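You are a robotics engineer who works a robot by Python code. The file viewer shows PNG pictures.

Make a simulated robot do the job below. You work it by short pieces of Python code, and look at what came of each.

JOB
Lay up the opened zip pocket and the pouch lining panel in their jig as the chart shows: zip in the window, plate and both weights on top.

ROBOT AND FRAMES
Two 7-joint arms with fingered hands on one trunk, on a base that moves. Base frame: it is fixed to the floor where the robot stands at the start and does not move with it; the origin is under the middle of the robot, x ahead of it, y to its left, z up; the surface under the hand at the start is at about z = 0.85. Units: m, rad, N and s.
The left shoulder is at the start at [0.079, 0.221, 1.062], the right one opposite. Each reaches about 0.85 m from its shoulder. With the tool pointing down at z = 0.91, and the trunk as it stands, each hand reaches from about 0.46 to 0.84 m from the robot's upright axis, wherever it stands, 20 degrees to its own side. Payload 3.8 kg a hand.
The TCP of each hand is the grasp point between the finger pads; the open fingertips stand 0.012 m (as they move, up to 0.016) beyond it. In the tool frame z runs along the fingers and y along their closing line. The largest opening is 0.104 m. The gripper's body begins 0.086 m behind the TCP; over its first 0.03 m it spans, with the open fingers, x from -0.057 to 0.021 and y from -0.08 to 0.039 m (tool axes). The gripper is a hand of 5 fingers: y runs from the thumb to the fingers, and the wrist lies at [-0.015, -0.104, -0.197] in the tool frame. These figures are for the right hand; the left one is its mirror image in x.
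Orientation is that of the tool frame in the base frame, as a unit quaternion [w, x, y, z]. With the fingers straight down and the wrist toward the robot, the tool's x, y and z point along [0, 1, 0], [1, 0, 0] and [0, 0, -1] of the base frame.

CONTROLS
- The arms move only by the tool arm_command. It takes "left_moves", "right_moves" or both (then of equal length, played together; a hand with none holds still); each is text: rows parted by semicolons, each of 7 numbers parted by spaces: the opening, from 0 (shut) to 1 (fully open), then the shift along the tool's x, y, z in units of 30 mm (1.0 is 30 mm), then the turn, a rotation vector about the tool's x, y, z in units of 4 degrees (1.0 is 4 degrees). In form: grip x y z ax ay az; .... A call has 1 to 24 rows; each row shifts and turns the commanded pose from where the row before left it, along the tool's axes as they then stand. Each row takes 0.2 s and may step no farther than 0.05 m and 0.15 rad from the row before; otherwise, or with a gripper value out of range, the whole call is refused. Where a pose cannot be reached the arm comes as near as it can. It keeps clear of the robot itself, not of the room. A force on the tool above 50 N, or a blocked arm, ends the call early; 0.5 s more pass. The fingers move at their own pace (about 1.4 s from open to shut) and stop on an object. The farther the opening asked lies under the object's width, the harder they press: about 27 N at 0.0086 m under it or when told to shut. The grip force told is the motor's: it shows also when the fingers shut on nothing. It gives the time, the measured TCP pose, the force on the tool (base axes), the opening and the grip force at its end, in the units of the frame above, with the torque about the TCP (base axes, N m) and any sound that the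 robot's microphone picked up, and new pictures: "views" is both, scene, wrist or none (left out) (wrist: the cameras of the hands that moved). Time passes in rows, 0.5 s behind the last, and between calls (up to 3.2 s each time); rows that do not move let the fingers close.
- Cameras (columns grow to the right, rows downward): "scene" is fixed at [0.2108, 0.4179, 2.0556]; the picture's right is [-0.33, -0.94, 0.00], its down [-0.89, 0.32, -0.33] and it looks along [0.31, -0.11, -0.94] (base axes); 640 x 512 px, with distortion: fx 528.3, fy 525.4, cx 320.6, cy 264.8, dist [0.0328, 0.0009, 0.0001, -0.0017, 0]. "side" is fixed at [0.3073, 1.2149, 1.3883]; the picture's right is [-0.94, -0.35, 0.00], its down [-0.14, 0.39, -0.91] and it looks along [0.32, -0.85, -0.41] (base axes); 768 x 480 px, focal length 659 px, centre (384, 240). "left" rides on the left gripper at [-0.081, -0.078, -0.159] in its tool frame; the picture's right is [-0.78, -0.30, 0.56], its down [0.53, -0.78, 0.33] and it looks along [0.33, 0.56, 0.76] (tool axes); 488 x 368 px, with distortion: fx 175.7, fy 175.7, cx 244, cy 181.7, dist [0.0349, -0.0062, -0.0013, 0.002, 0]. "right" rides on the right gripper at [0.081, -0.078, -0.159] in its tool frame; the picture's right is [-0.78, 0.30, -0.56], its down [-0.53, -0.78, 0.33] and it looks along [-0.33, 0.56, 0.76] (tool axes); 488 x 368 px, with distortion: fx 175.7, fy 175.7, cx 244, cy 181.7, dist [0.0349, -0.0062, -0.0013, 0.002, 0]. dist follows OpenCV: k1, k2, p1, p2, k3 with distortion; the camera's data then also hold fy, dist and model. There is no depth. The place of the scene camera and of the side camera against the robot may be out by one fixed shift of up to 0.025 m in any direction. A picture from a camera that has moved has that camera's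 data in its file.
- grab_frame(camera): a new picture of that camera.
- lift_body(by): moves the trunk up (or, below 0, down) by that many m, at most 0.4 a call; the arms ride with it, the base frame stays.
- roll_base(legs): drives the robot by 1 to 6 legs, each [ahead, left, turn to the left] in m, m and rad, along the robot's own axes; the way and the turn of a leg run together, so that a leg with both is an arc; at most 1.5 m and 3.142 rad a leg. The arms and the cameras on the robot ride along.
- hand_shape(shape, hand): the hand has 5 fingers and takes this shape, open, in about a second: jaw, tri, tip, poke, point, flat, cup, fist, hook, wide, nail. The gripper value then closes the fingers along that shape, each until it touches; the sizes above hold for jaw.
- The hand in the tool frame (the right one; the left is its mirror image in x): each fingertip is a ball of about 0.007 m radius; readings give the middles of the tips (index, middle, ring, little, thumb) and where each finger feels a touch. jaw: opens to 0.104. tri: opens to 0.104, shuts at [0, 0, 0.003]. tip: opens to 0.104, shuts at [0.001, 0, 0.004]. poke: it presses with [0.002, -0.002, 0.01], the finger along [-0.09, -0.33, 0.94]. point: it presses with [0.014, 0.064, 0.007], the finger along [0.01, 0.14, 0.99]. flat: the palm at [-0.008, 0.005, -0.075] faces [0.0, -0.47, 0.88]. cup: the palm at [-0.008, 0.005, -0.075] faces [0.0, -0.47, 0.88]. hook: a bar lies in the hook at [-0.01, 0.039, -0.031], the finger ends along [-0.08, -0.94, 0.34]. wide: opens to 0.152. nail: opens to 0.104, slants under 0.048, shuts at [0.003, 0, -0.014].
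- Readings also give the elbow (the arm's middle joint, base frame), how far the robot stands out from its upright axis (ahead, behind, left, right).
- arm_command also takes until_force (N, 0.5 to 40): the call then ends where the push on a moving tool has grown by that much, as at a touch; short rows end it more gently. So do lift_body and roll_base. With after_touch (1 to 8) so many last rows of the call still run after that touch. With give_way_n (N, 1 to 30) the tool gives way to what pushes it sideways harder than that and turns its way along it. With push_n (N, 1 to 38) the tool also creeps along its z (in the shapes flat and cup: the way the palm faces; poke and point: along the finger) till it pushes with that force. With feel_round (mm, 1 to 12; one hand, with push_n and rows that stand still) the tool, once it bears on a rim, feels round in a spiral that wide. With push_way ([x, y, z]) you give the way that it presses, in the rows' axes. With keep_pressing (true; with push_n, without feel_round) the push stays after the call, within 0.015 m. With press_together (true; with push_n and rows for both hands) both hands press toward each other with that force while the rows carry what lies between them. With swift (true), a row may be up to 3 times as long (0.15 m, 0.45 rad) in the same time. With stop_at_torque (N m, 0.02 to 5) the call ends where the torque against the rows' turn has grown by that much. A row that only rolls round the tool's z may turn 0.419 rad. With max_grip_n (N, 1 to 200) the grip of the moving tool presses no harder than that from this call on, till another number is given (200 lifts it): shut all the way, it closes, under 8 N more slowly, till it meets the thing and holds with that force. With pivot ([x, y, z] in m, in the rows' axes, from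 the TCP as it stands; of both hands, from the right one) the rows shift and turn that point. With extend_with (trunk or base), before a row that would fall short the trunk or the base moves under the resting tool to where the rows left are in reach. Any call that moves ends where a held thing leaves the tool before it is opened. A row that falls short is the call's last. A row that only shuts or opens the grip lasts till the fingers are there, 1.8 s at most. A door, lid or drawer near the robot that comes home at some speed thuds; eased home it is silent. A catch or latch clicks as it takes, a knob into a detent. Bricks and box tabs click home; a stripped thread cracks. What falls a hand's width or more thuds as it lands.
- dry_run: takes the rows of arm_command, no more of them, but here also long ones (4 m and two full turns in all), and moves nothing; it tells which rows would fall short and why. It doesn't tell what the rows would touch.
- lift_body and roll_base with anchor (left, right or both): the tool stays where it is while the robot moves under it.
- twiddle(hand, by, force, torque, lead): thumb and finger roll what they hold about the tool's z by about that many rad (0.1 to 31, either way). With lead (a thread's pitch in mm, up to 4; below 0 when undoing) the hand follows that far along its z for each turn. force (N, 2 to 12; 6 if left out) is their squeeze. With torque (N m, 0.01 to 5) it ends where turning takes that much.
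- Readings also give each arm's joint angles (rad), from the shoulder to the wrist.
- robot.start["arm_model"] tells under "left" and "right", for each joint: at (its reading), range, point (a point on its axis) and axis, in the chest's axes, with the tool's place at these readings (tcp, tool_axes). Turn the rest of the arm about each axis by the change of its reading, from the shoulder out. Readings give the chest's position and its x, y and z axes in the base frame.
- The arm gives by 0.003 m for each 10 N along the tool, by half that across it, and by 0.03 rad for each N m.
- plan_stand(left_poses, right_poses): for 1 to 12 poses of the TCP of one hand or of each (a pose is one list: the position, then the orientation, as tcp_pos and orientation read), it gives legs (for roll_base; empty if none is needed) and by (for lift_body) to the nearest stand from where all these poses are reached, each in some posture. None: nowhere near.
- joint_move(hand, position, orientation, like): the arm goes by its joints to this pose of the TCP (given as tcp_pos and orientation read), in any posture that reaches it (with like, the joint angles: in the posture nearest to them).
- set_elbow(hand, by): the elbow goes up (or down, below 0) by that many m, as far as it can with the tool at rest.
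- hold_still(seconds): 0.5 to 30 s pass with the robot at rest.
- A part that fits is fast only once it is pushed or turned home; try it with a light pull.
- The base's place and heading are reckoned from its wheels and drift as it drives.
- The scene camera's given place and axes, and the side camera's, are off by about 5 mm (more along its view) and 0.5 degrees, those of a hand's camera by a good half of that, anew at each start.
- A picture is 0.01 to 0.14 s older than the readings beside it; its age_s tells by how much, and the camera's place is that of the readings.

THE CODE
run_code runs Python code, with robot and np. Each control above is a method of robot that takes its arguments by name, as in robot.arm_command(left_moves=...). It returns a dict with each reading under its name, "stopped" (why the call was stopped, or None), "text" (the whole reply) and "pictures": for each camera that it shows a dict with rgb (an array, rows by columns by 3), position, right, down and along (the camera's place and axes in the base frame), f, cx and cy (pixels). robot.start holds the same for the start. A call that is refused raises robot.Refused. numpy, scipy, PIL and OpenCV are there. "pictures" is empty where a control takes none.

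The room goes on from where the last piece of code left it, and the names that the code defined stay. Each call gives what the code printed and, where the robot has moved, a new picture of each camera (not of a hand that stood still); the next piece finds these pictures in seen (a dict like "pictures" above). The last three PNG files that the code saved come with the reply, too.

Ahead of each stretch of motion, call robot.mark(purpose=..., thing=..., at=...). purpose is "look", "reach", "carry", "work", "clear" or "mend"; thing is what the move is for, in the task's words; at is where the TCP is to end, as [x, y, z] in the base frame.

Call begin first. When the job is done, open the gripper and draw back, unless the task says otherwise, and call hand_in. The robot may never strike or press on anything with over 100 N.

Request:
begin()

```text
The code runs in /workdir/runs/start0.
clock: 0.0
left_tcp_pos: [0.383, 0.3423, 1.1609]
left_orientation: [0.0, 0.707, 0.707, 0.0]
left_force: [0.8, -0.2, -0.8]
left_ft_torque: [0.02, -0.02, 0.01]
left_gripper_width: 0.1036
left_grasp_force: 0.1
left_shape: jaw
left_fingertips: [[-0.0061, 0.0587, 0.0029], [0.0114, 0.0593, 0.0039], [0.0278, 0.0597, -0.0002], [0.0432, 0.0567, -0.0188], [0.0008, -0.0587, 0.0023]]
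left_joint angles: [0.613, 1.787, 0.531, 2.016, 1.868, -1.698, 0.55]
left_elbow: [0.0764, 0.5048, 1.1485]
right_tcp_pos: [0.4788, -0.0158, 1.078]
right_orientation: [0.0, 0.707, 0.707, 0.001]
right_force: [-0.1, -0.3, -0.3]
right_ft_torque: [0.0, 0.03, 0.03]
right_gripper_width: 0.1036
right_grasp_force: 0.0
right_shape: jaw
right_fingertips: [[0.0061, 0.0574, 0.0026], [-0.0109, 0.0593, 0.0051], [-0.0283, 0.0598, -0.0003], [-0.0433, 0.0568, -0.0192], [-0.0005, -0.0589, 0.0017]]
right_joint angles: [1.997, 0.44, -1.105, 1.892, -1.909, 1.925, -1.85]
right_elbow: [0.3495, -0.3218, 1.1281]
trunk travel left (down, up): [-0.15, 0.306]
robot x, y, heading: [-0.0009, 0.0013, 0.006]
stands out: [0.555, 0.316, 0.575, 0.389]
chest position: [0.0401, 0.0013, 1.0709]
chest axes: [[0.97, 0.0, -0.243], [0.0, 1.0, -0.0001], [0.243, 0.0001, 0.97]]
at 0 s; pictures: scene, right, left, side
```

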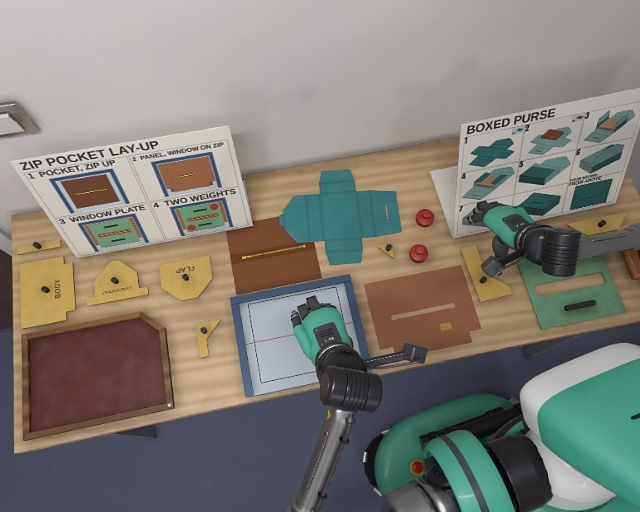

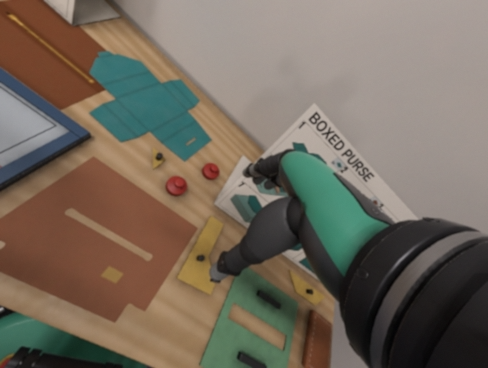

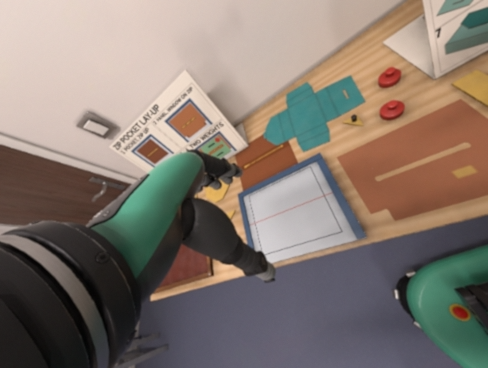

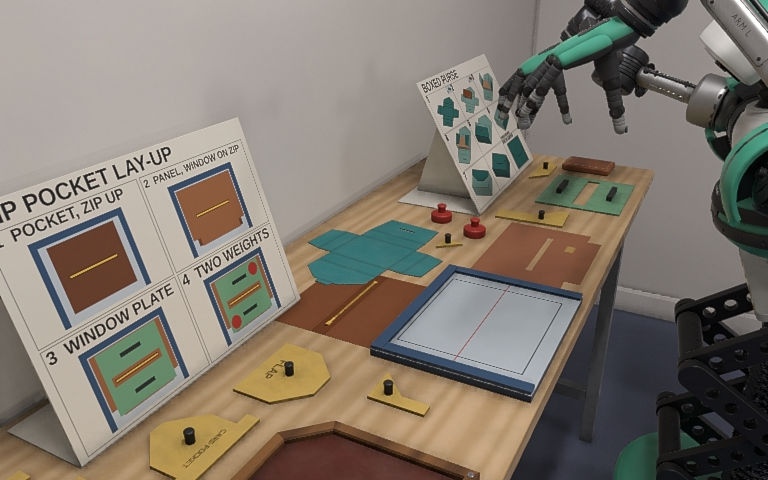

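```python
import cv2, numpy as np
from PIL import Image
S=robot.start
print(S.keys())
for k,p in S['pictures'].items():
    print(k,{a:(b if a!='rgb' else b.shape) for a,b in p.items()})
def crop(p,x0,y0,x1,y1,s,fn):
    im=p['rgb'] if isinstance(p,dict) else p
    c=cv2.resize(im[y0:y1,x0:x1],None,fx=s,fy=s,interpolation=cv2.INTER_CUBIC)
    Image.fromarray(c).save(fn)
P=S['pictures']
crop(P['side'],0,110,310,470,3.5,'a.png')
crop(P['scene'],0,110,270,270,5,'b.png')
crop(P['scene'],210,160,640,410,3.5,'c.png')
print(S['arm_model'])
```

```text
dict_keys(['stopped', 'text', 'clock', 'left_tcp_pos', 'left_orientation', 'left_force', 'left_ft_torque', 'left_gripper_width', 'left_grasp_force', 'left_shape', 'left_fingertips', 'left_joint angles', 'left_elbow', 'right_tcp_pos', 'right_orientation', 'right_force', 'right_ft_torque', 'right_gripper_width', 'right_grasp_force', 'right_shape', 'right_fingertips', 'right_joint angles', 'right_elbow', 'trunk travel left (down, up)', 'robot x, y, heading', 'stands out', 'chest position', 'chest axes', 'pictures', 'arm_model'])
scene {'position': array([0.2108, 0.4179, 2.0556]), 'right': array([-0.334 , -0.9426,  0.    ]), 'down': array([-0.8905,  0.3155, -0.3277]), 'along': array([ 0.3089, -0.1094, -0.9448]), 'f': 528.3, 'cx': 320.6, 'cy': 264.8, 'fy': 525.4, 'dist': array([ 0.0328,  0.0009,  0.0001, -0.0017,  0.    ]), 'model': 'radial', 'age_s': 0.082, 'rgb': (512, 640, 3)}
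right {'position': array([0.4021, 0.0651, 1.2372]), 'right': array([ 0.2954, -0.7765,  0.5566]), 'down': array([-0.7778, -0.5338, -0.3318]), 'along': array([ 0.5548, -0.3349, -0.7616]), 'f': 175.7, 'cx': 244.0, 'cy': 181.7, 'fy': 175.7, 'dist': array([ 0.0349, -0.0062, -0.0013,  0.002 ,  0.    ]), 'model': 'radial', 'age_s': 0.105, 'rgb': (368, 488, 3)}
left {'position': array([0.3055, 0.262 , 1.3219]), 'right': array([-0.2954, -0.777 , -0.5559]), 'down': array([-0.776 ,  0.5346, -0.3347]), 'along': array([ 0.5573,  0.3326, -0.7608]), 'f': 175.7, 'cx': 244.0, 'cy': 181.7, 'fy': 175.7, 'dist': array([ 0.0349, -0.0062, -0.0013,  0.002 ,  0.    ]), 'model': 'radial', 'age_s': 0.102, 'rgb': (368, 488, 3)}
side {'position': array([0.3073, 1.2149, 1.3883]), 'right': array([-0.9373, -0.3484,  0.    ]), 'down': array([-0.1432,  0.3853, -0.9116]), 'along': array([ 0.3176, -0.8545, -0.4111]), 'f': 659.4, 'cx': 384.0, 'cy': 240.0, 'age_s': 0.085, 'rgb': (480, 768, 3)}
{'left': {'at': [0.61348, 1.78722, 0.53041, 2.01638, 1.8668, -1.69768, 0.55048], 'range': [[-1.15192, 2.96706], [-0.40143, 2.56563], [-2.56563, 2.56563], [0.03491, 2.51327], [-2.86234, 2.86234], [-2.00713, 2.00713], [-3.00197, 3.00197]], 'point': [[0.0397, 0.152, 0.0002], [0.0397, 0.221, 0.0002], [0.0288, 0.3066, 0.0156], [0.016, 0.503, 0.0782], [0.0635, 0.4732, 0.1717], [0.16, 0.3574, 0.3361], [0.2028, 0.3575, 0.3015]], 'axis': [[0.0, -1.0, -0.0001], [0.8175, 0.0, 0.5759], [0.1237, -0.9766, -0.1757], [0.8987, 0.1854, -0.3975], [-0.433, 0.519, -0.737], [-0.3287, -0.8522, -0.407], [-0.7778, -0.0001, 0.6285]], 'slides': [False, False, False, False, False, False, False], 'tcp': [0.3093, 0.3425, 0.1701], 'tool_axes': [[-0.0001, 1.0, 0.0001], [0.97, 0.0, 0.243], [0.243, 0.0001, -0.97]]}, 'right': {'at': [1.99613, 0.44052,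 -1.10462, 1.89264, -1.91026, 1.92545, -1.85005], 'range': [[-1.15192, 2.96706], [-0.40143, 2.56563], [-2.56563, 2.56563], [0.03491, 2.51327], [-2.86234, 2.86234], [-2.00713, 2.00713], [-3.00197, 3.00197]], 'point': [[0.0397, -0.1522, 0.0002], [0.0397, -0.2212, 0.0002], [0.1119, -0.2586, 0.0329], [0.285, -0.3218, 0.126], [0.2984, -0.2316, 0.1858], [0.2744, -0.0306, 0.2793], [0.3172, -0.0306, 0.2448]], 'axis': [[0.0, -1.0, -0.0001], [0.4129, 0.0001, -0.9108], [0.8239, -0.4264, 0.3734], [-0.5433, -0.4066, 0.7345], [-0.1075, 0.9014, 0.4195], [-0.6042, 0.2758, -0.7476], [0.7778, 0.0, -0.6286]], 'slides': [False, False, False, False, False, False, False], 'tcp': [0.4236, -0.0156, 0.1134], 'tool_axes': [[0.0001, 1.0, 0.0002], [0.9701, -0.0001, 0.2429], [0.2429, 0.0001, -0.9701]]}}
at 0 s; pictures: a.png, b.png, c.png
```

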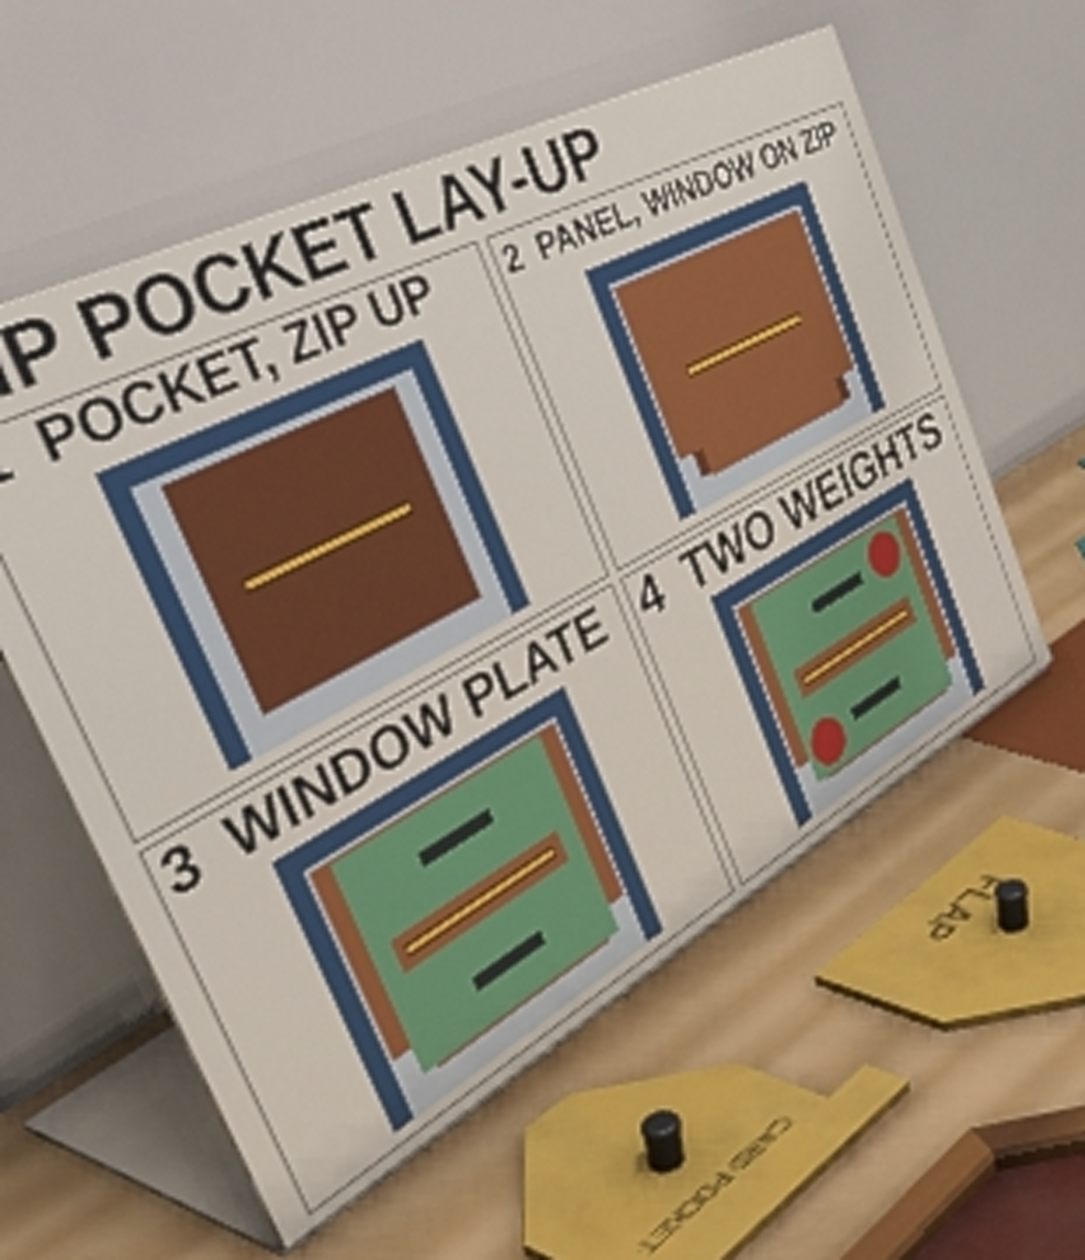

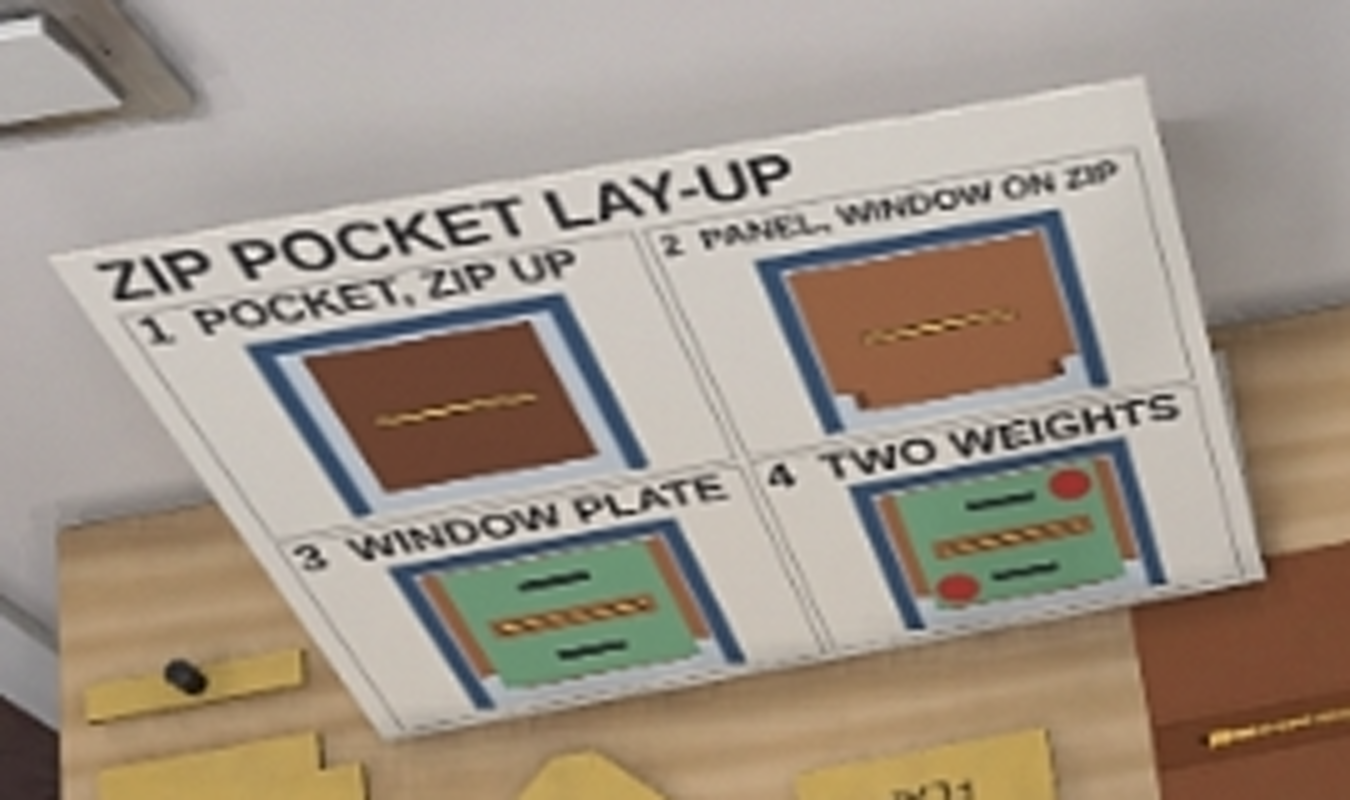

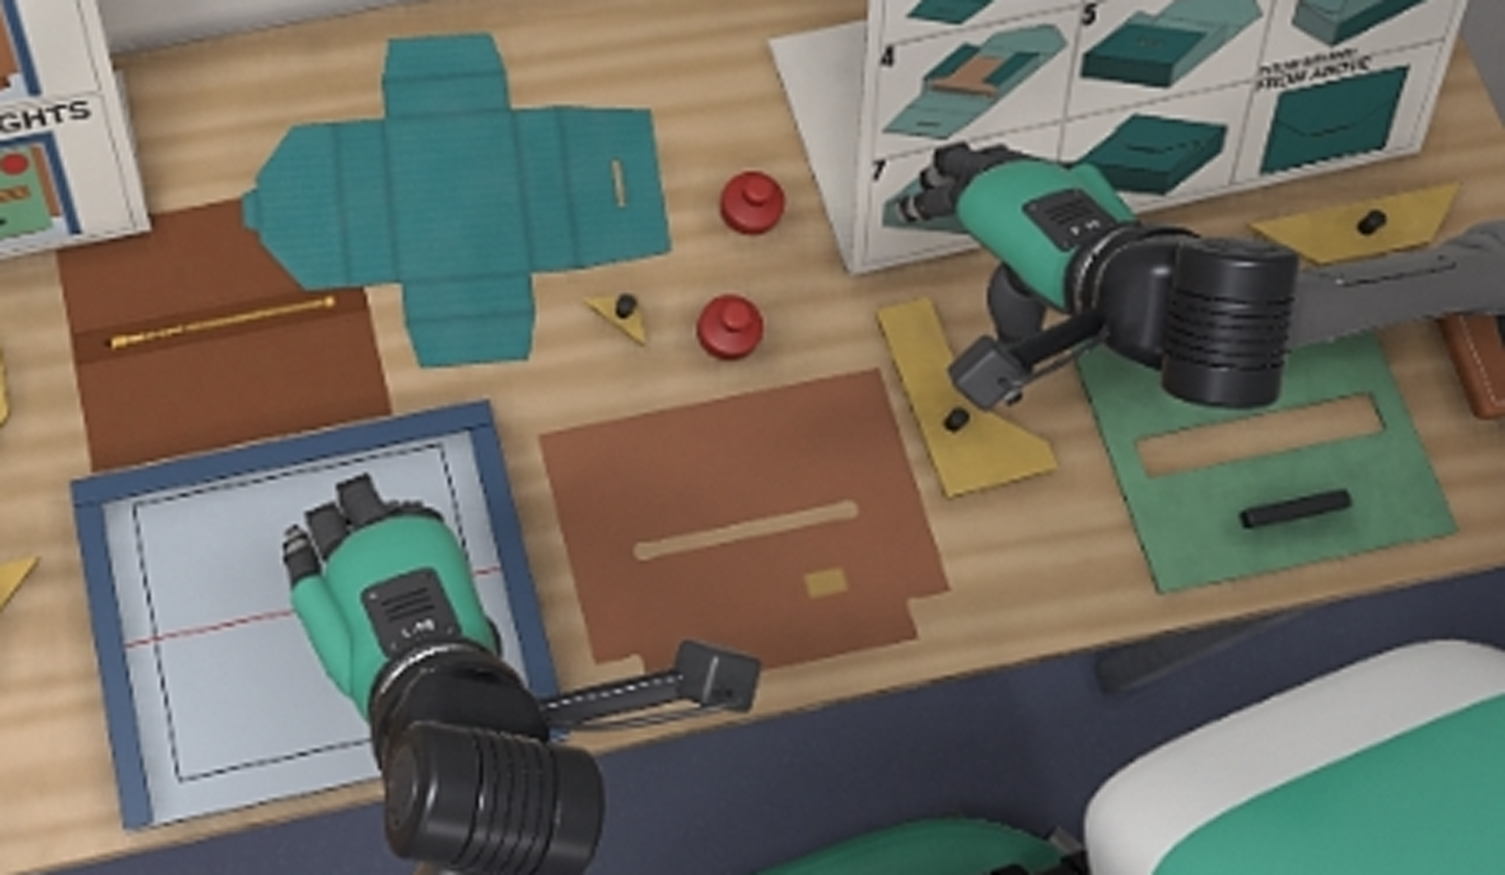

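```python
def K_of(p):
    return np.array([[p['f'],0,p['cx']],[0,p.get('fy',p['f']),p['cy']],[0,0,1.]]), np.array(p.get('dist',np.zeros(5)),float)
def Rc(p): return np.array([p['right'],p['down'],p['along']],float)
def proj(p,X):
    X=np.atleast_2d(np.array(X,float)); K,d=K_of(p)
    Xc=(X-p['position'])@Rc(p).T
    x=Xc[:,0]/Xc[:,2]; y=Xc[:,1]/Xc[:,2]; r2=x*x+y*y
    k1,k2,p1,p2,k3=d
    rad=1+k1*r2+k2*r2**2+k3*r2**3
    xd=x*rad+2*p1*x*y+p2*(r2+2*x*x); yd=y*rad+p1*(r2+2*y*y)+2*p2*x*y
    uv=np.stack([K[0,0]*xd+K[0,2],K[1,1]*yd+K[1,2]],1)
    uv[(Xc[:,2]<=0.01)|(r2>5)]=-1e4
    return uv
def ray(p,uv):
    K,d=K_of(p)
    n=cv2.undistortPointsIter(np.array(uv,float).reshape(-1,1,2),K,d,None,None,(3,100,1e-10)).reshape(-1,2)
    v=np.c_[n,np.ones(len(n))]@Rc(p)
    return v/np.linalg.norm(v,axis=1,keepdims=True)
def onz(p,uv,z):
    v=ray(p,uv); t=(z-p['position'][2])/v[:,2]
    return p['position']+v*t[:,None]
def tri(obs):
    A=np.zeros((3,3));b=np.zeros(3)
    for p,uv in obs:
        v=ray(p,uv)[0];M=np.eye(3)-np.outer(v,v);A+=M;b+=M@p['position']
    X=np.linalg.solve(A,b)
    return X,[np.round(proj(p,X)[0]-uv,1) for p,uv in obs]
def top(p,x0,x1,y0,y1,z,res=0.001,grid=0.05,fn=None):
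    # up = +x, left=+y
    xs=np.arange(x1,x0,-res);ys=np.arange(y1,y0,-res)
    Xg,Yg=np.meshgrid(xs,ys,indexing='ij')
    uv=proj(p,np.c_[Xg.ravel(),Yg.ravel(),np.full(Xg.size,z)]).astype(np.float32)
    im=cv2.remap(p['rgb'],uv[:,0].reshape(Xg.shape),uv[:,1].reshape(Xg.shape),cv2.INTER_CUBIC)
    im=np.ascontiguousarray(im)
    if grid:
        for x in np.arange(np.ceil(x0/grid)*grid,x1,grid):
            r=int(round((x1-x)/res)); cv2.putText(im,'%.2f'%x,(0,r),0,0.4,(255,255,255),1)
            for y in np.arange(np.ceil(y0/grid)*grid,y1,grid):
                c=int(round((y1-y)/res)); cv2.drawMarker(im,(c,r),(0,255,255),0,5,1)
        for y in np.arange(np.ceil(y0/grid)*grid,y1,grid):
            c=int(round((y1-y)/res)); cv2.putText(im,'%.2f'%y,(c-14,12),0,0.4,(255,255,255),1)
    if fn: Image.fromarray(im).save(fn)
    return im
top(P['scene'],0.25,1.0,-0.5,0.9,0.85,0.001,fn='a.png')
top(P['side'],0.25,1.0,-0.5,0.9,0.85,0.001,fn='b.png')
crop(P['side'],260,190,660,420,4,'c.png')
```

```text
at 0 s; pictures: a.png, b.png, c.png
```

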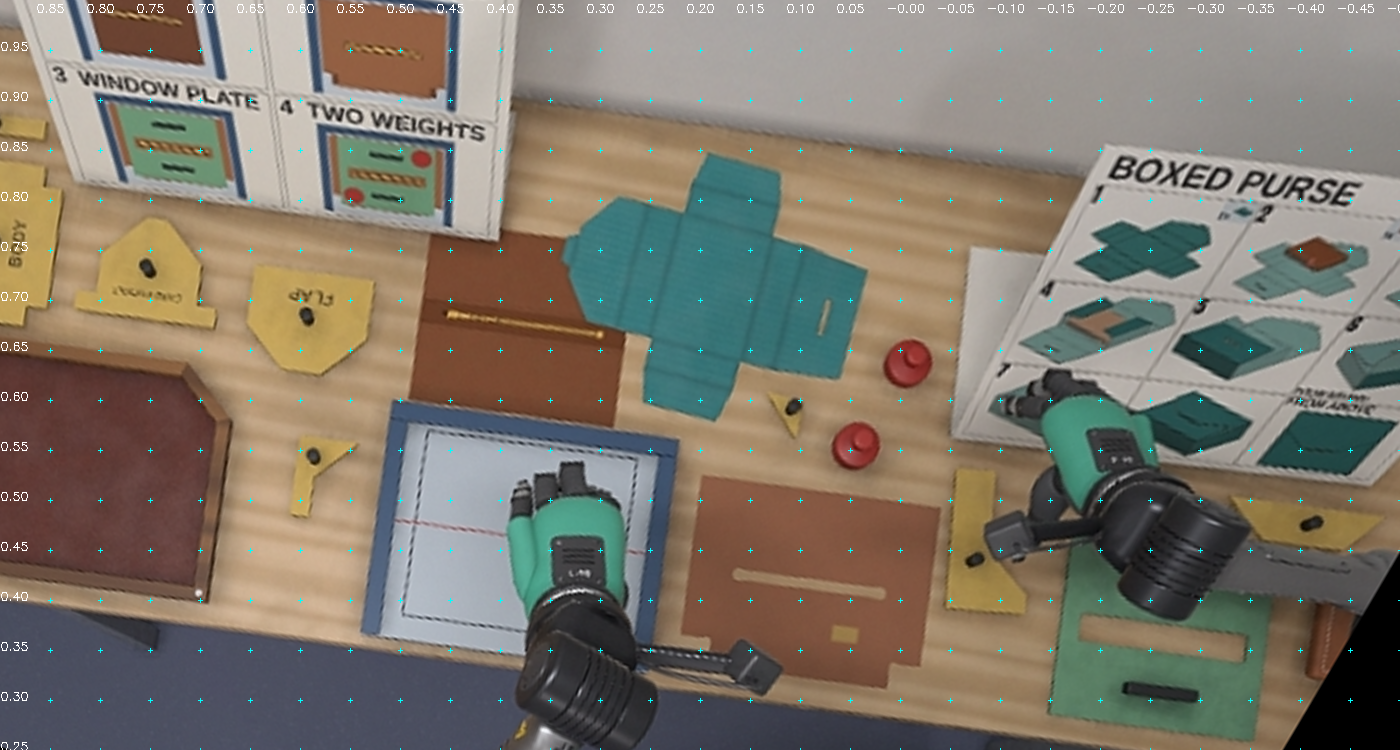

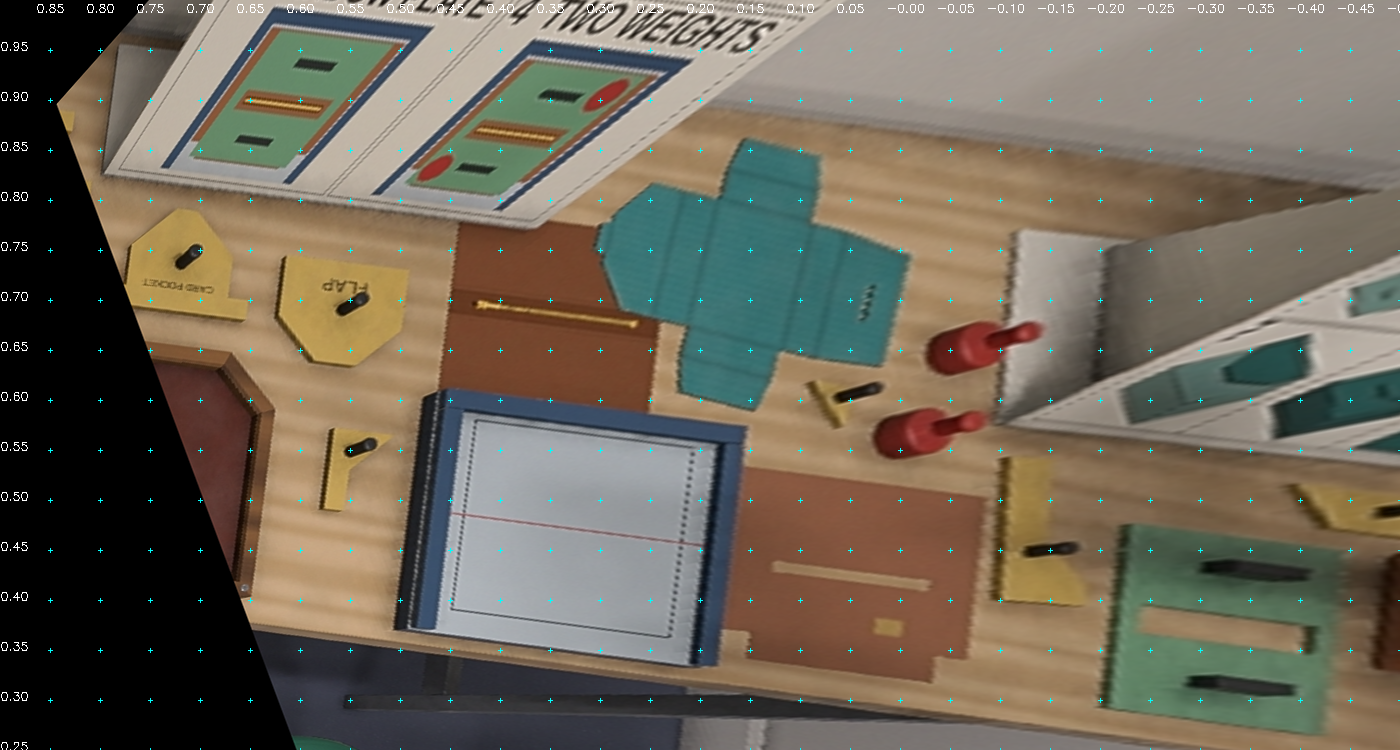

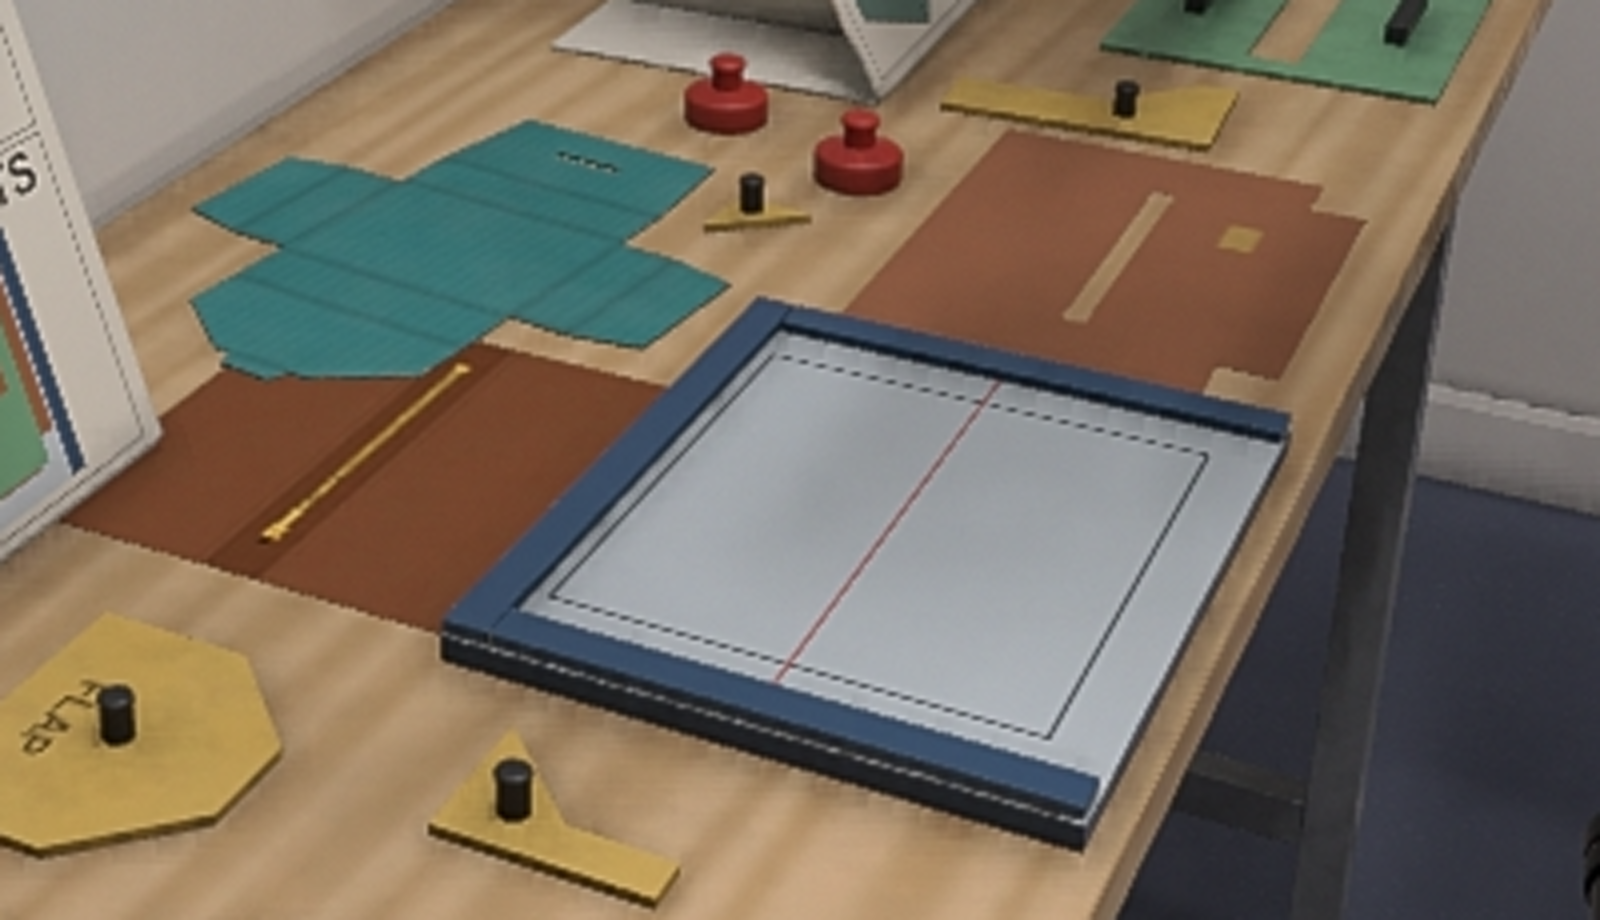

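```python
def grab(cam,n=6):
    acc=None
    for i in range(n):
        r=robot.grab_frame(camera=cam)
        p=r['pictures'][cam] if 'pictures' in r else r
        acc=p['rgb'].astype(float) if acc is None else acc+p['rgb']
    p=dict(p);p['rgb']=np.clip(acc/n+.5,0,255).astype(np.uint8);return p
r=robot.grab_frame(camera='left');print(r.keys(), r.get('text'))
P0={c:grab(c) for c in ['scene','side','left','right']}
for c in P0: print(c,P0[c]['position'],P0[c]['along'])
crop(P0['left'],220,50,488,280,5,'a.png')
crop(P0['right'],0,0,340,368,3.5,'b.png')
crop(P0['scene'],215,160,435,310,7,'c.png')
```

```text
dict_keys(['stopped', 'text', 'taken', 'pictures']) taken
scene [0.2108 0.4179 2.0556] [ 0.3089 -0.1094 -0.9448]
side [0.3073 1.2149 1.3883] [ 0.3176 -0.8545 -0.4111]
left [0.3055 0.262  1.3219] [ 0.5573  0.3326 -0.7608]
right [0.4021 0.0651 1.2372] [ 0.5548 -0.3349 -0.7616]
at 0 s; pictures: a.png, b.png, c.png
```

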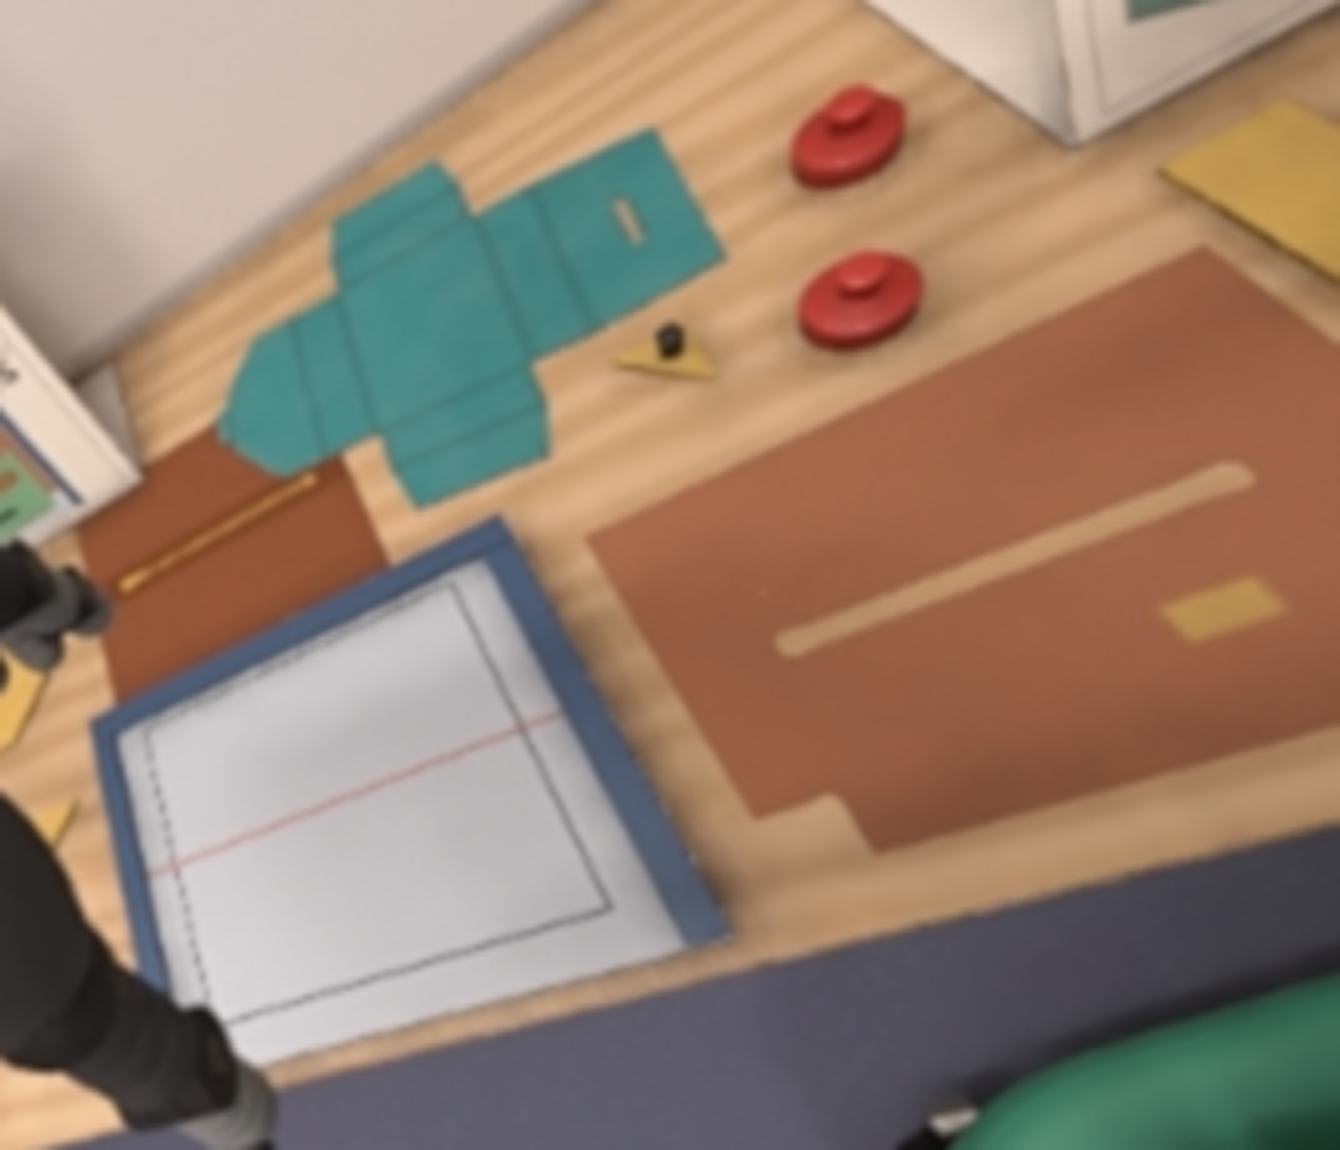

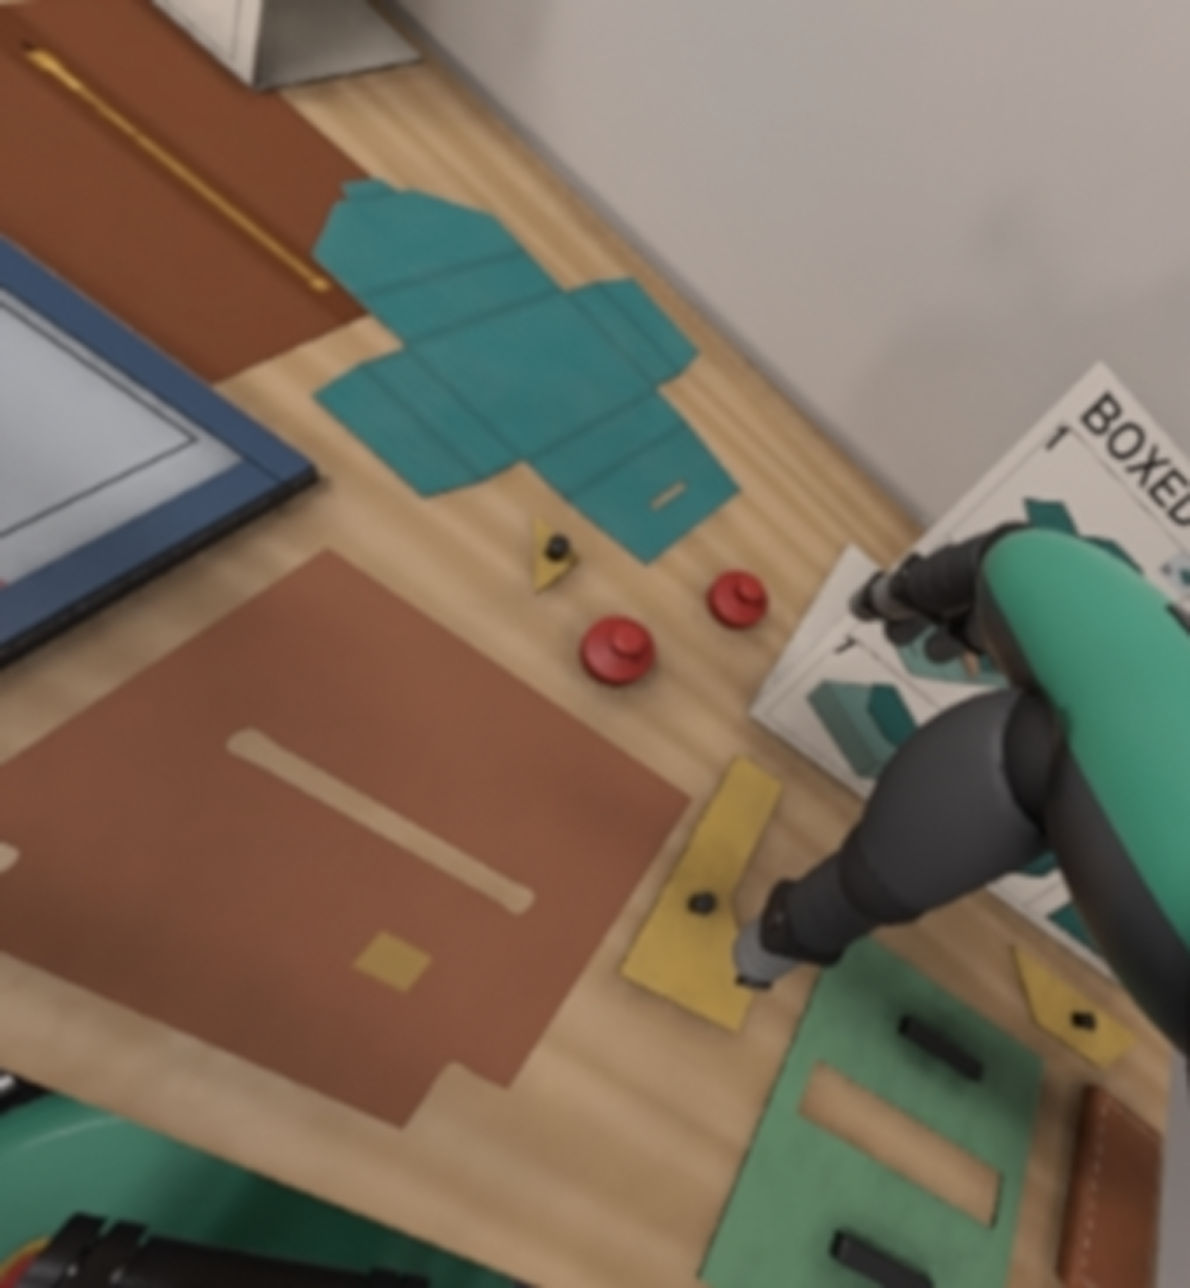

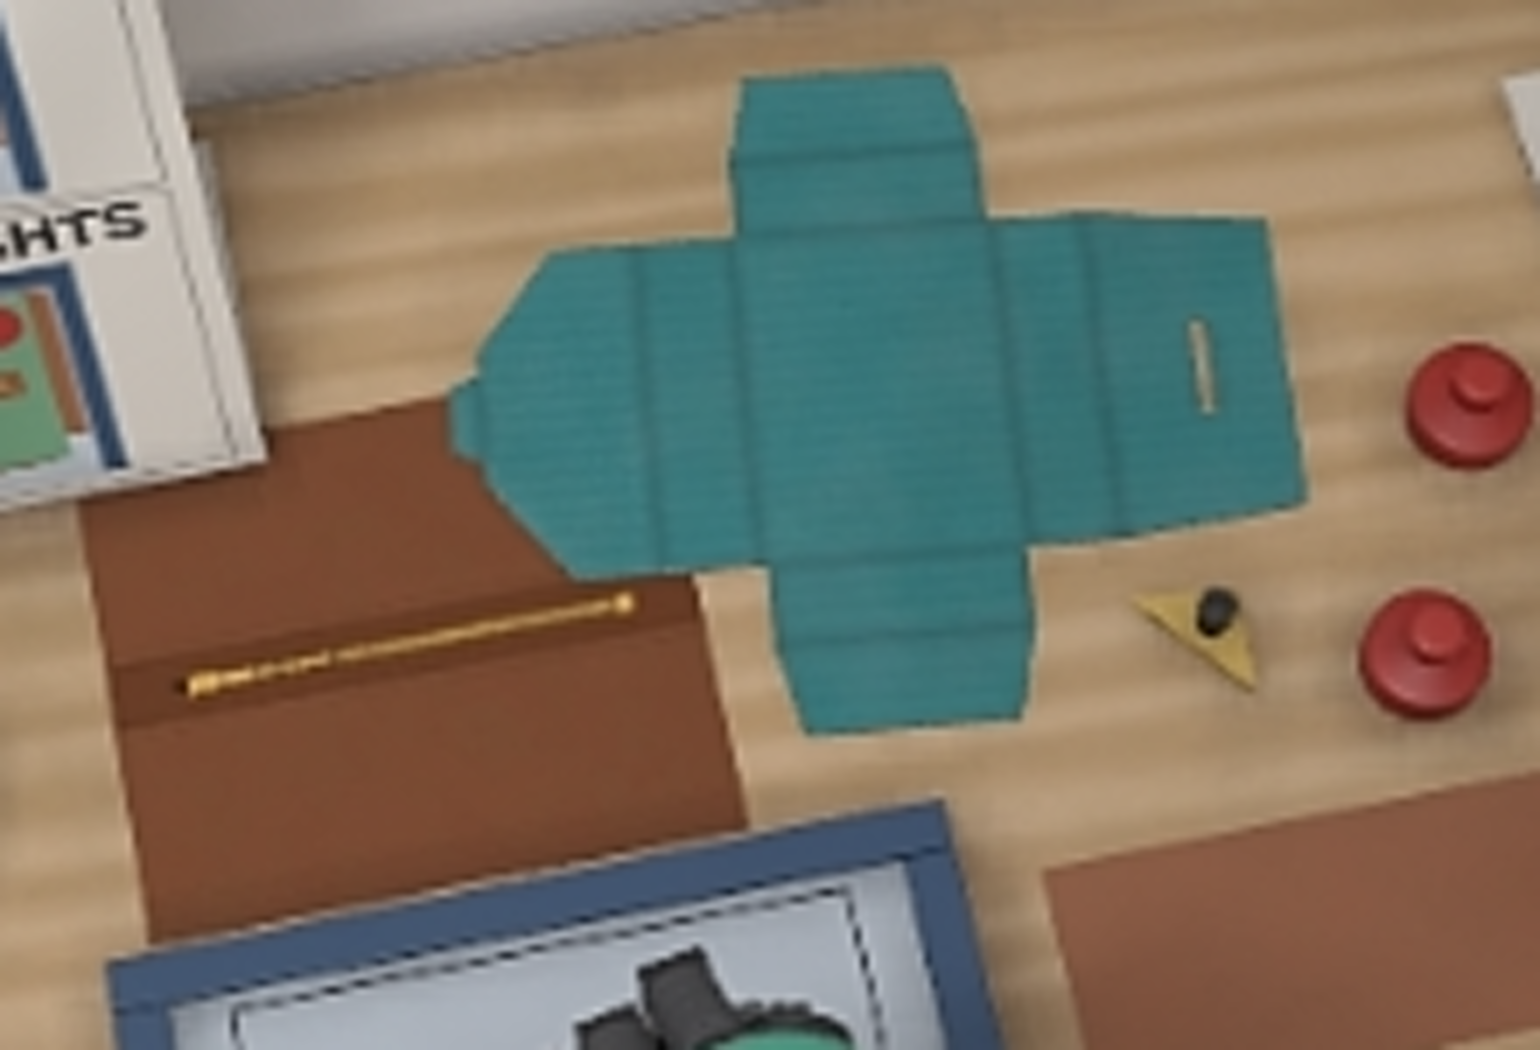

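```python
from scipy.optimize import least_squares
from scipy.spatial.transform import Rotation as Rot
def cv(x0,y0,s,d): return {k:np.array([x0+(u+.5)/s-.5,y0+(v+.5)/s-.5]) for k,(u,v) in d.items()}
OB={}
OB['left']=cv(220,50,5,dict(pFL=(585,540),pFR=(1204,246),pNLo=(755,820),pNLb=(877,854),tRF=(653,128),tRN=(727,258),tNL=(421,508),tNR=(551,455),tFR=(438,160),tFL=(333,222),oFR=(452,583),oNR=(610,907),oFL=(143,732),jFR=(500,514),jFL=(92,724)))
OB['right']=cv(0,0,3.5,dict(pFL=(328,548),pFR=(692,799),pNRo=(507,1089),pNRb=(403,1128),tRF=(741,489),tRN=(647,565),tNL=(314,397),tNR=(426,497),tFR=(699,353),tFL=(633,279),oFR=(195,439),jFR=(316,467)))
OB['scene']=cv(215,160,7,dict(tRF=(1267,218),tRN=(1308,500),tNL=(808,735),tNR=(1022,718),tFR=(946,65),tFL=(742,78),pFL=(1043,872),jFR=(944,799),jFL=(106,964),oFR=(846,888),oFL=(232,1008)))
OB['scene'].update(cv(210,160,3.5,dict(pFR=(878,368),pNRo=(951,589),pNRb=(917,638),pNLo=(595,662),oNL=(179,780))))
OB['side']=cv(260,190,4,dict(pFR=(1004,131),pNRo=(1323,186),pNRb=(1367,220),pNLb=(1279,380),tRF=(531,120),tRN=(714,170),tNR=(730,285),tNL=(644,348),tFR=(288,157),tFL=(192,209),oFR=(776,356),oNR=(1208,456),oNL=(1050,738),oFL=(550,596),jFR=(759,297),jFL=(442,616)))
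names=sorted({k for c in OB for k in OB[c]})
for n in names:
    o=[(P0[c],OB[c][n]) for c in ['left','right'] if n in OB[c]]
    o2=[(P0[c],OB[c][n]) for c in ['scene','side'] if n in OB[c]]
    print(n, np.round(tri(o)[0],4) if len(o)>1 else '', np.round(tri(o2)[0],4) if len(o2)>1 else '')
def adj(p,d):
    q=dict(p);R=Rot.from_rotvec(d[3:6]).as_matrix()
    q['position']=p['position']+d[:3]
    for k in ['right','down','along']: q[k]=R@p[k]
    return q
cams=['scene','side','left','right']
zg={'p':0,'t':1,'o':2,'j':3}
def unpack(x):
    C={c:adj(P0[c],x[6*i:6*i+6]) for i,c in enumerate(cams)}
    z=x[24:28]
    X={n:np.r_[x[28+2*i:30+2*i],z[zg[n[0]]]] for i,n in enumerate(names)}
    return C,X
def res(x):
    C,X=unpack(x);r=[]
    for c in cams:
        for n,uv in OB[c].items(): r+=list((proj(C[c],X[n])[0]-uv)/0.4)
    for i,c in enumerate(cams):
        r+=list(x[6*i:6*i+3]/(0.016 if i<2 else 0.002))+list(x[6*i+3:6*i+6]/(0.007 if i<2 else 0.004))
    return np.array(r)
x0=np.r_[np.zeros(24),[.84,.84,.85,.86],np.concatenate([tri([(P0[c],OB[c][n]) for c in cams if n in OB[c]])[0][:2] for n in names])]
sol=least_squares(res,x0);C0,X0=unpack(sol.x)
print(np.round(sol.x[:24].reshape(4,6),4),sol.x[24:28],np.sqrt(np.mean(sol.fun**2)))
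for n in names: print(n,np.round(X0[n],4))
```

```text
jFL  [0.5894 0.5052 0.8878]
jFR [0.5698 0.2196 0.869 ] [0.5526 0.2268 0.8863]
oFL  [0.5628 0.471  0.8814]
oFR [0.5518 0.2593 0.866 ] [0.5348 0.2675 0.8813]
oNL  [0.3831 0.4957 0.8827]
oNR  
pFL [0.5397 0.1943 0.8534] 
pFR [ 0.5053 -0.0345  0.8662] [ 0.4922 -0.0325  0.8697]
pNLb  
pNLo  
pNRb  [0.3133 0.0219 0.8727]
pNRo  [ 0.3356 -0.0127  0.8722]
tFL [0.8519 0.1892 0.8577] [0.8392 0.1962 0.8695]
tFR [0.8291 0.1187 0.861 ] [0.8205 0.125  0.87  ]
tNL [0.6093 0.2498 0.8574] [0.5937 0.2596 0.8704]
tNR [0.5931 0.1804 0.8552] [0.5755 0.189  0.8707]
tRF [0.7351 0.0354 0.8621] [0.7237 0.0388 0.8705]
tRN [0.6316 0.0617 0.861 ] [0.6181 0.0665 0.8699]
[[ 0.0153 -0.001  -0.009  -0.0021 -0.0016  0.0039]
 [ 0.0127  0.0123 -0.014   0.0024 -0.0023 -0.0007]
 [-0.0009  0.0003 -0.002   0.0044  0.0054  0.0015]
 [ 0.0005 -0.0004  0.0023  0.0006 -0.0026 -0.0018]] [0.84546249 0.84584499 0.85675167 0.86188542] 0.57348825404408
jFL [0.6103 0.5034 0.8619]
jFR [0.5725 0.2219 0.8619]
oFL [0.5827 0.4699 0.8568]
oFR [0.5546 0.2631 0.8568]
oNL [0.4003 0.4938 0.8568]
oNR [0.3737 0.2869 0.8568]
pFL [0.542  0.1963 0.8455]
pFR [ 0.5116 -0.0417  0.8455]
pNLb [0.3541 0.1907 0.8455]
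pNLo [0.3844 0.2172 0.8455]
pNRb [0.3303 0.0117 0.8455]
pNRo [ 0.3524 -0.0219  0.8455]
tFL [0.8637 0.1914 0.8458]
tFR [0.845  0.1189 0.8458]
tNL [0.6148 0.2545 0.8458]
tNR [0.5967 0.1826 0.8458]
tRF [0.7472 0.032  0.8458]
tRN [0.6396 0.0599 0.8458]
at 0 s; pictures: none, as the robot has not moved
```

```python
def res2(x):
    return np.r_[res(x),(x[24]-0.85)/0.002]
sol=least_squares(res2,sol.x);C0,X0=unpack(sol.x)
print(np.round(sol.x[:24].reshape(4,6),4),sol.x[24:28],np.sqrt(np.mean(sol.fun**2)))
d=X0['oFL']-X0['oFR'];d2=X0['oNL']-X0['oNR'];d3=X0['jFL']-X0['jFR'];d4=X0['oFL']-X0['oNL']
print([np.degrees(np.arctan2(-e[0],e[1])) for e in (d,d2,d3)],np.degrees(np.arctan2(d4[1],d4[0])),[np.linalg.norm(e) for e in (d,d2,d3,d4)])
TH=np.radians(-7.55)
U=np.array([np.cos(TH),np.sin(TH),0]);V=np.array([-np.sin(TH),np.cos(TH),0]);Z=np.array([0,0,1.])
def T2B(u,v,z): return u*U+v*V+z*Z
def B2T(X): X=np.array(X);return np.stack([X@U,X@V,X@Z],-1)
def topT(p,u0,u1,v0,v1,z,res=0.0005,grid=0.02,fn=None,lab=2):
    us=u1-res*np.arange(int(round((u1-u0)/res)));vs=v1-res*np.arange(int(round((v1-v0)/res)))
    Ug,Vg=np.meshgrid(us,vs,indexing='ij')
    X=Ug.reshape(-1,1)*U+Vg.reshape(-1,1)*V+z*Z
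    uv=proj(p,X).astype(np.float32)
    im=np.ascontiguousarray(cv2.remap(p['rgb'],uv[:,0].reshape(Ug.shape),uv[:,1].reshape(Ug.shape),cv2.INTER_CUBIC))
    if grid:
        for i in range(int(np.ceil(u0/grid)),int(u1/grid)+1):
            r=int(round((u1-i*grid)/res))
            if i%lab==0: cv2.putText(im,'%.2f'%(i*grid),(0,r+4),0,0.4,(255,255,255),1)
            for j in range(int(np.ceil(v0/grid)),int(v1/grid)+1):
                cv2.drawMarker(im,(int(round((v1-j*grid)/res)),r),(0,255,255),0,3,1)
        for j in range(int(np.ceil(v0/grid)),int(v1/grid)+1):
            if j%lab==0: cv2.putText(im,'%.2f'%(j*grid),(int(round((v1-j*grid)/res))-14,12),0,0.4,(255,255,255),1)
    if fn: Image.fromarray(im).save(fn)
    return im
for n in names: print(n,np.round(B2T(X0[n]),4))
zt=sol.x[24]
topT(C0['scene'],0.28,0.84,-0.02,0.66,zt,fn='a.png')
topT(C0['left'],0.28,0.84,-0.02,0.66,zt,fn='b.png')
topT(C0['right'],0.28,0.84,-0.36,0.32,zt,fn='c.png');
```

```text
[[ 0.0164 -0.0026 -0.0139 -0.0022 -0.0016  0.0039]
 [ 0.013   0.0049 -0.0143  0.0022 -0.0022 -0.0006]
 [-0.0006 -0.0001 -0.0018  0.004   0.005   0.0014]
 [ 0.0002  0.0001  0.003   0.0014 -0.0027 -0.0017]] [0.84924477 0.84953332 0.86035028 0.86542568] 0.5766920324478406
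[np.float64(-7.715212564214295), np.float64(-7.314198705197191), np.float64(-7.638052681204756)] -7.490406890868766 [np.float64(0.207125352197028), np.float64(0.20717824704211274), np.float64(0.2820898341854811), np.float64(0.18259602389457535)]
jFL [0.5374 0.5768 0.8654]
jFR [0.537  0.2947 0.8654]
oFL [0.5146 0.5401 0.8604]
oFR [0.514  0.333  0.8604]
oNL [0.332  0.5399 0.8604]
oNR [0.3328 0.3327 0.8604]
pFL [0.5103 0.2656 0.8492]
pFR [0.5113 0.0274 0.8492]
pNLb [0.3261 0.2356 0.8492]
pNLo [0.3524 0.2655 0.8492]
pNRb [0.3261 0.0562 0.8492]
pNRo [0.3522 0.0261 0.8492]
tFL [0.8275 0.3027 0.8495]
tFR [0.8186 0.2289 0.8495]
tNL [0.5743 0.3323 0.8495]
tNR [0.5659 0.2592 0.8495]
tRF [0.7337 0.1306 0.8495]
tRN [0.6241 0.144  0.8495]
at 0 s; pictures: a.png, b.png, c.png
```

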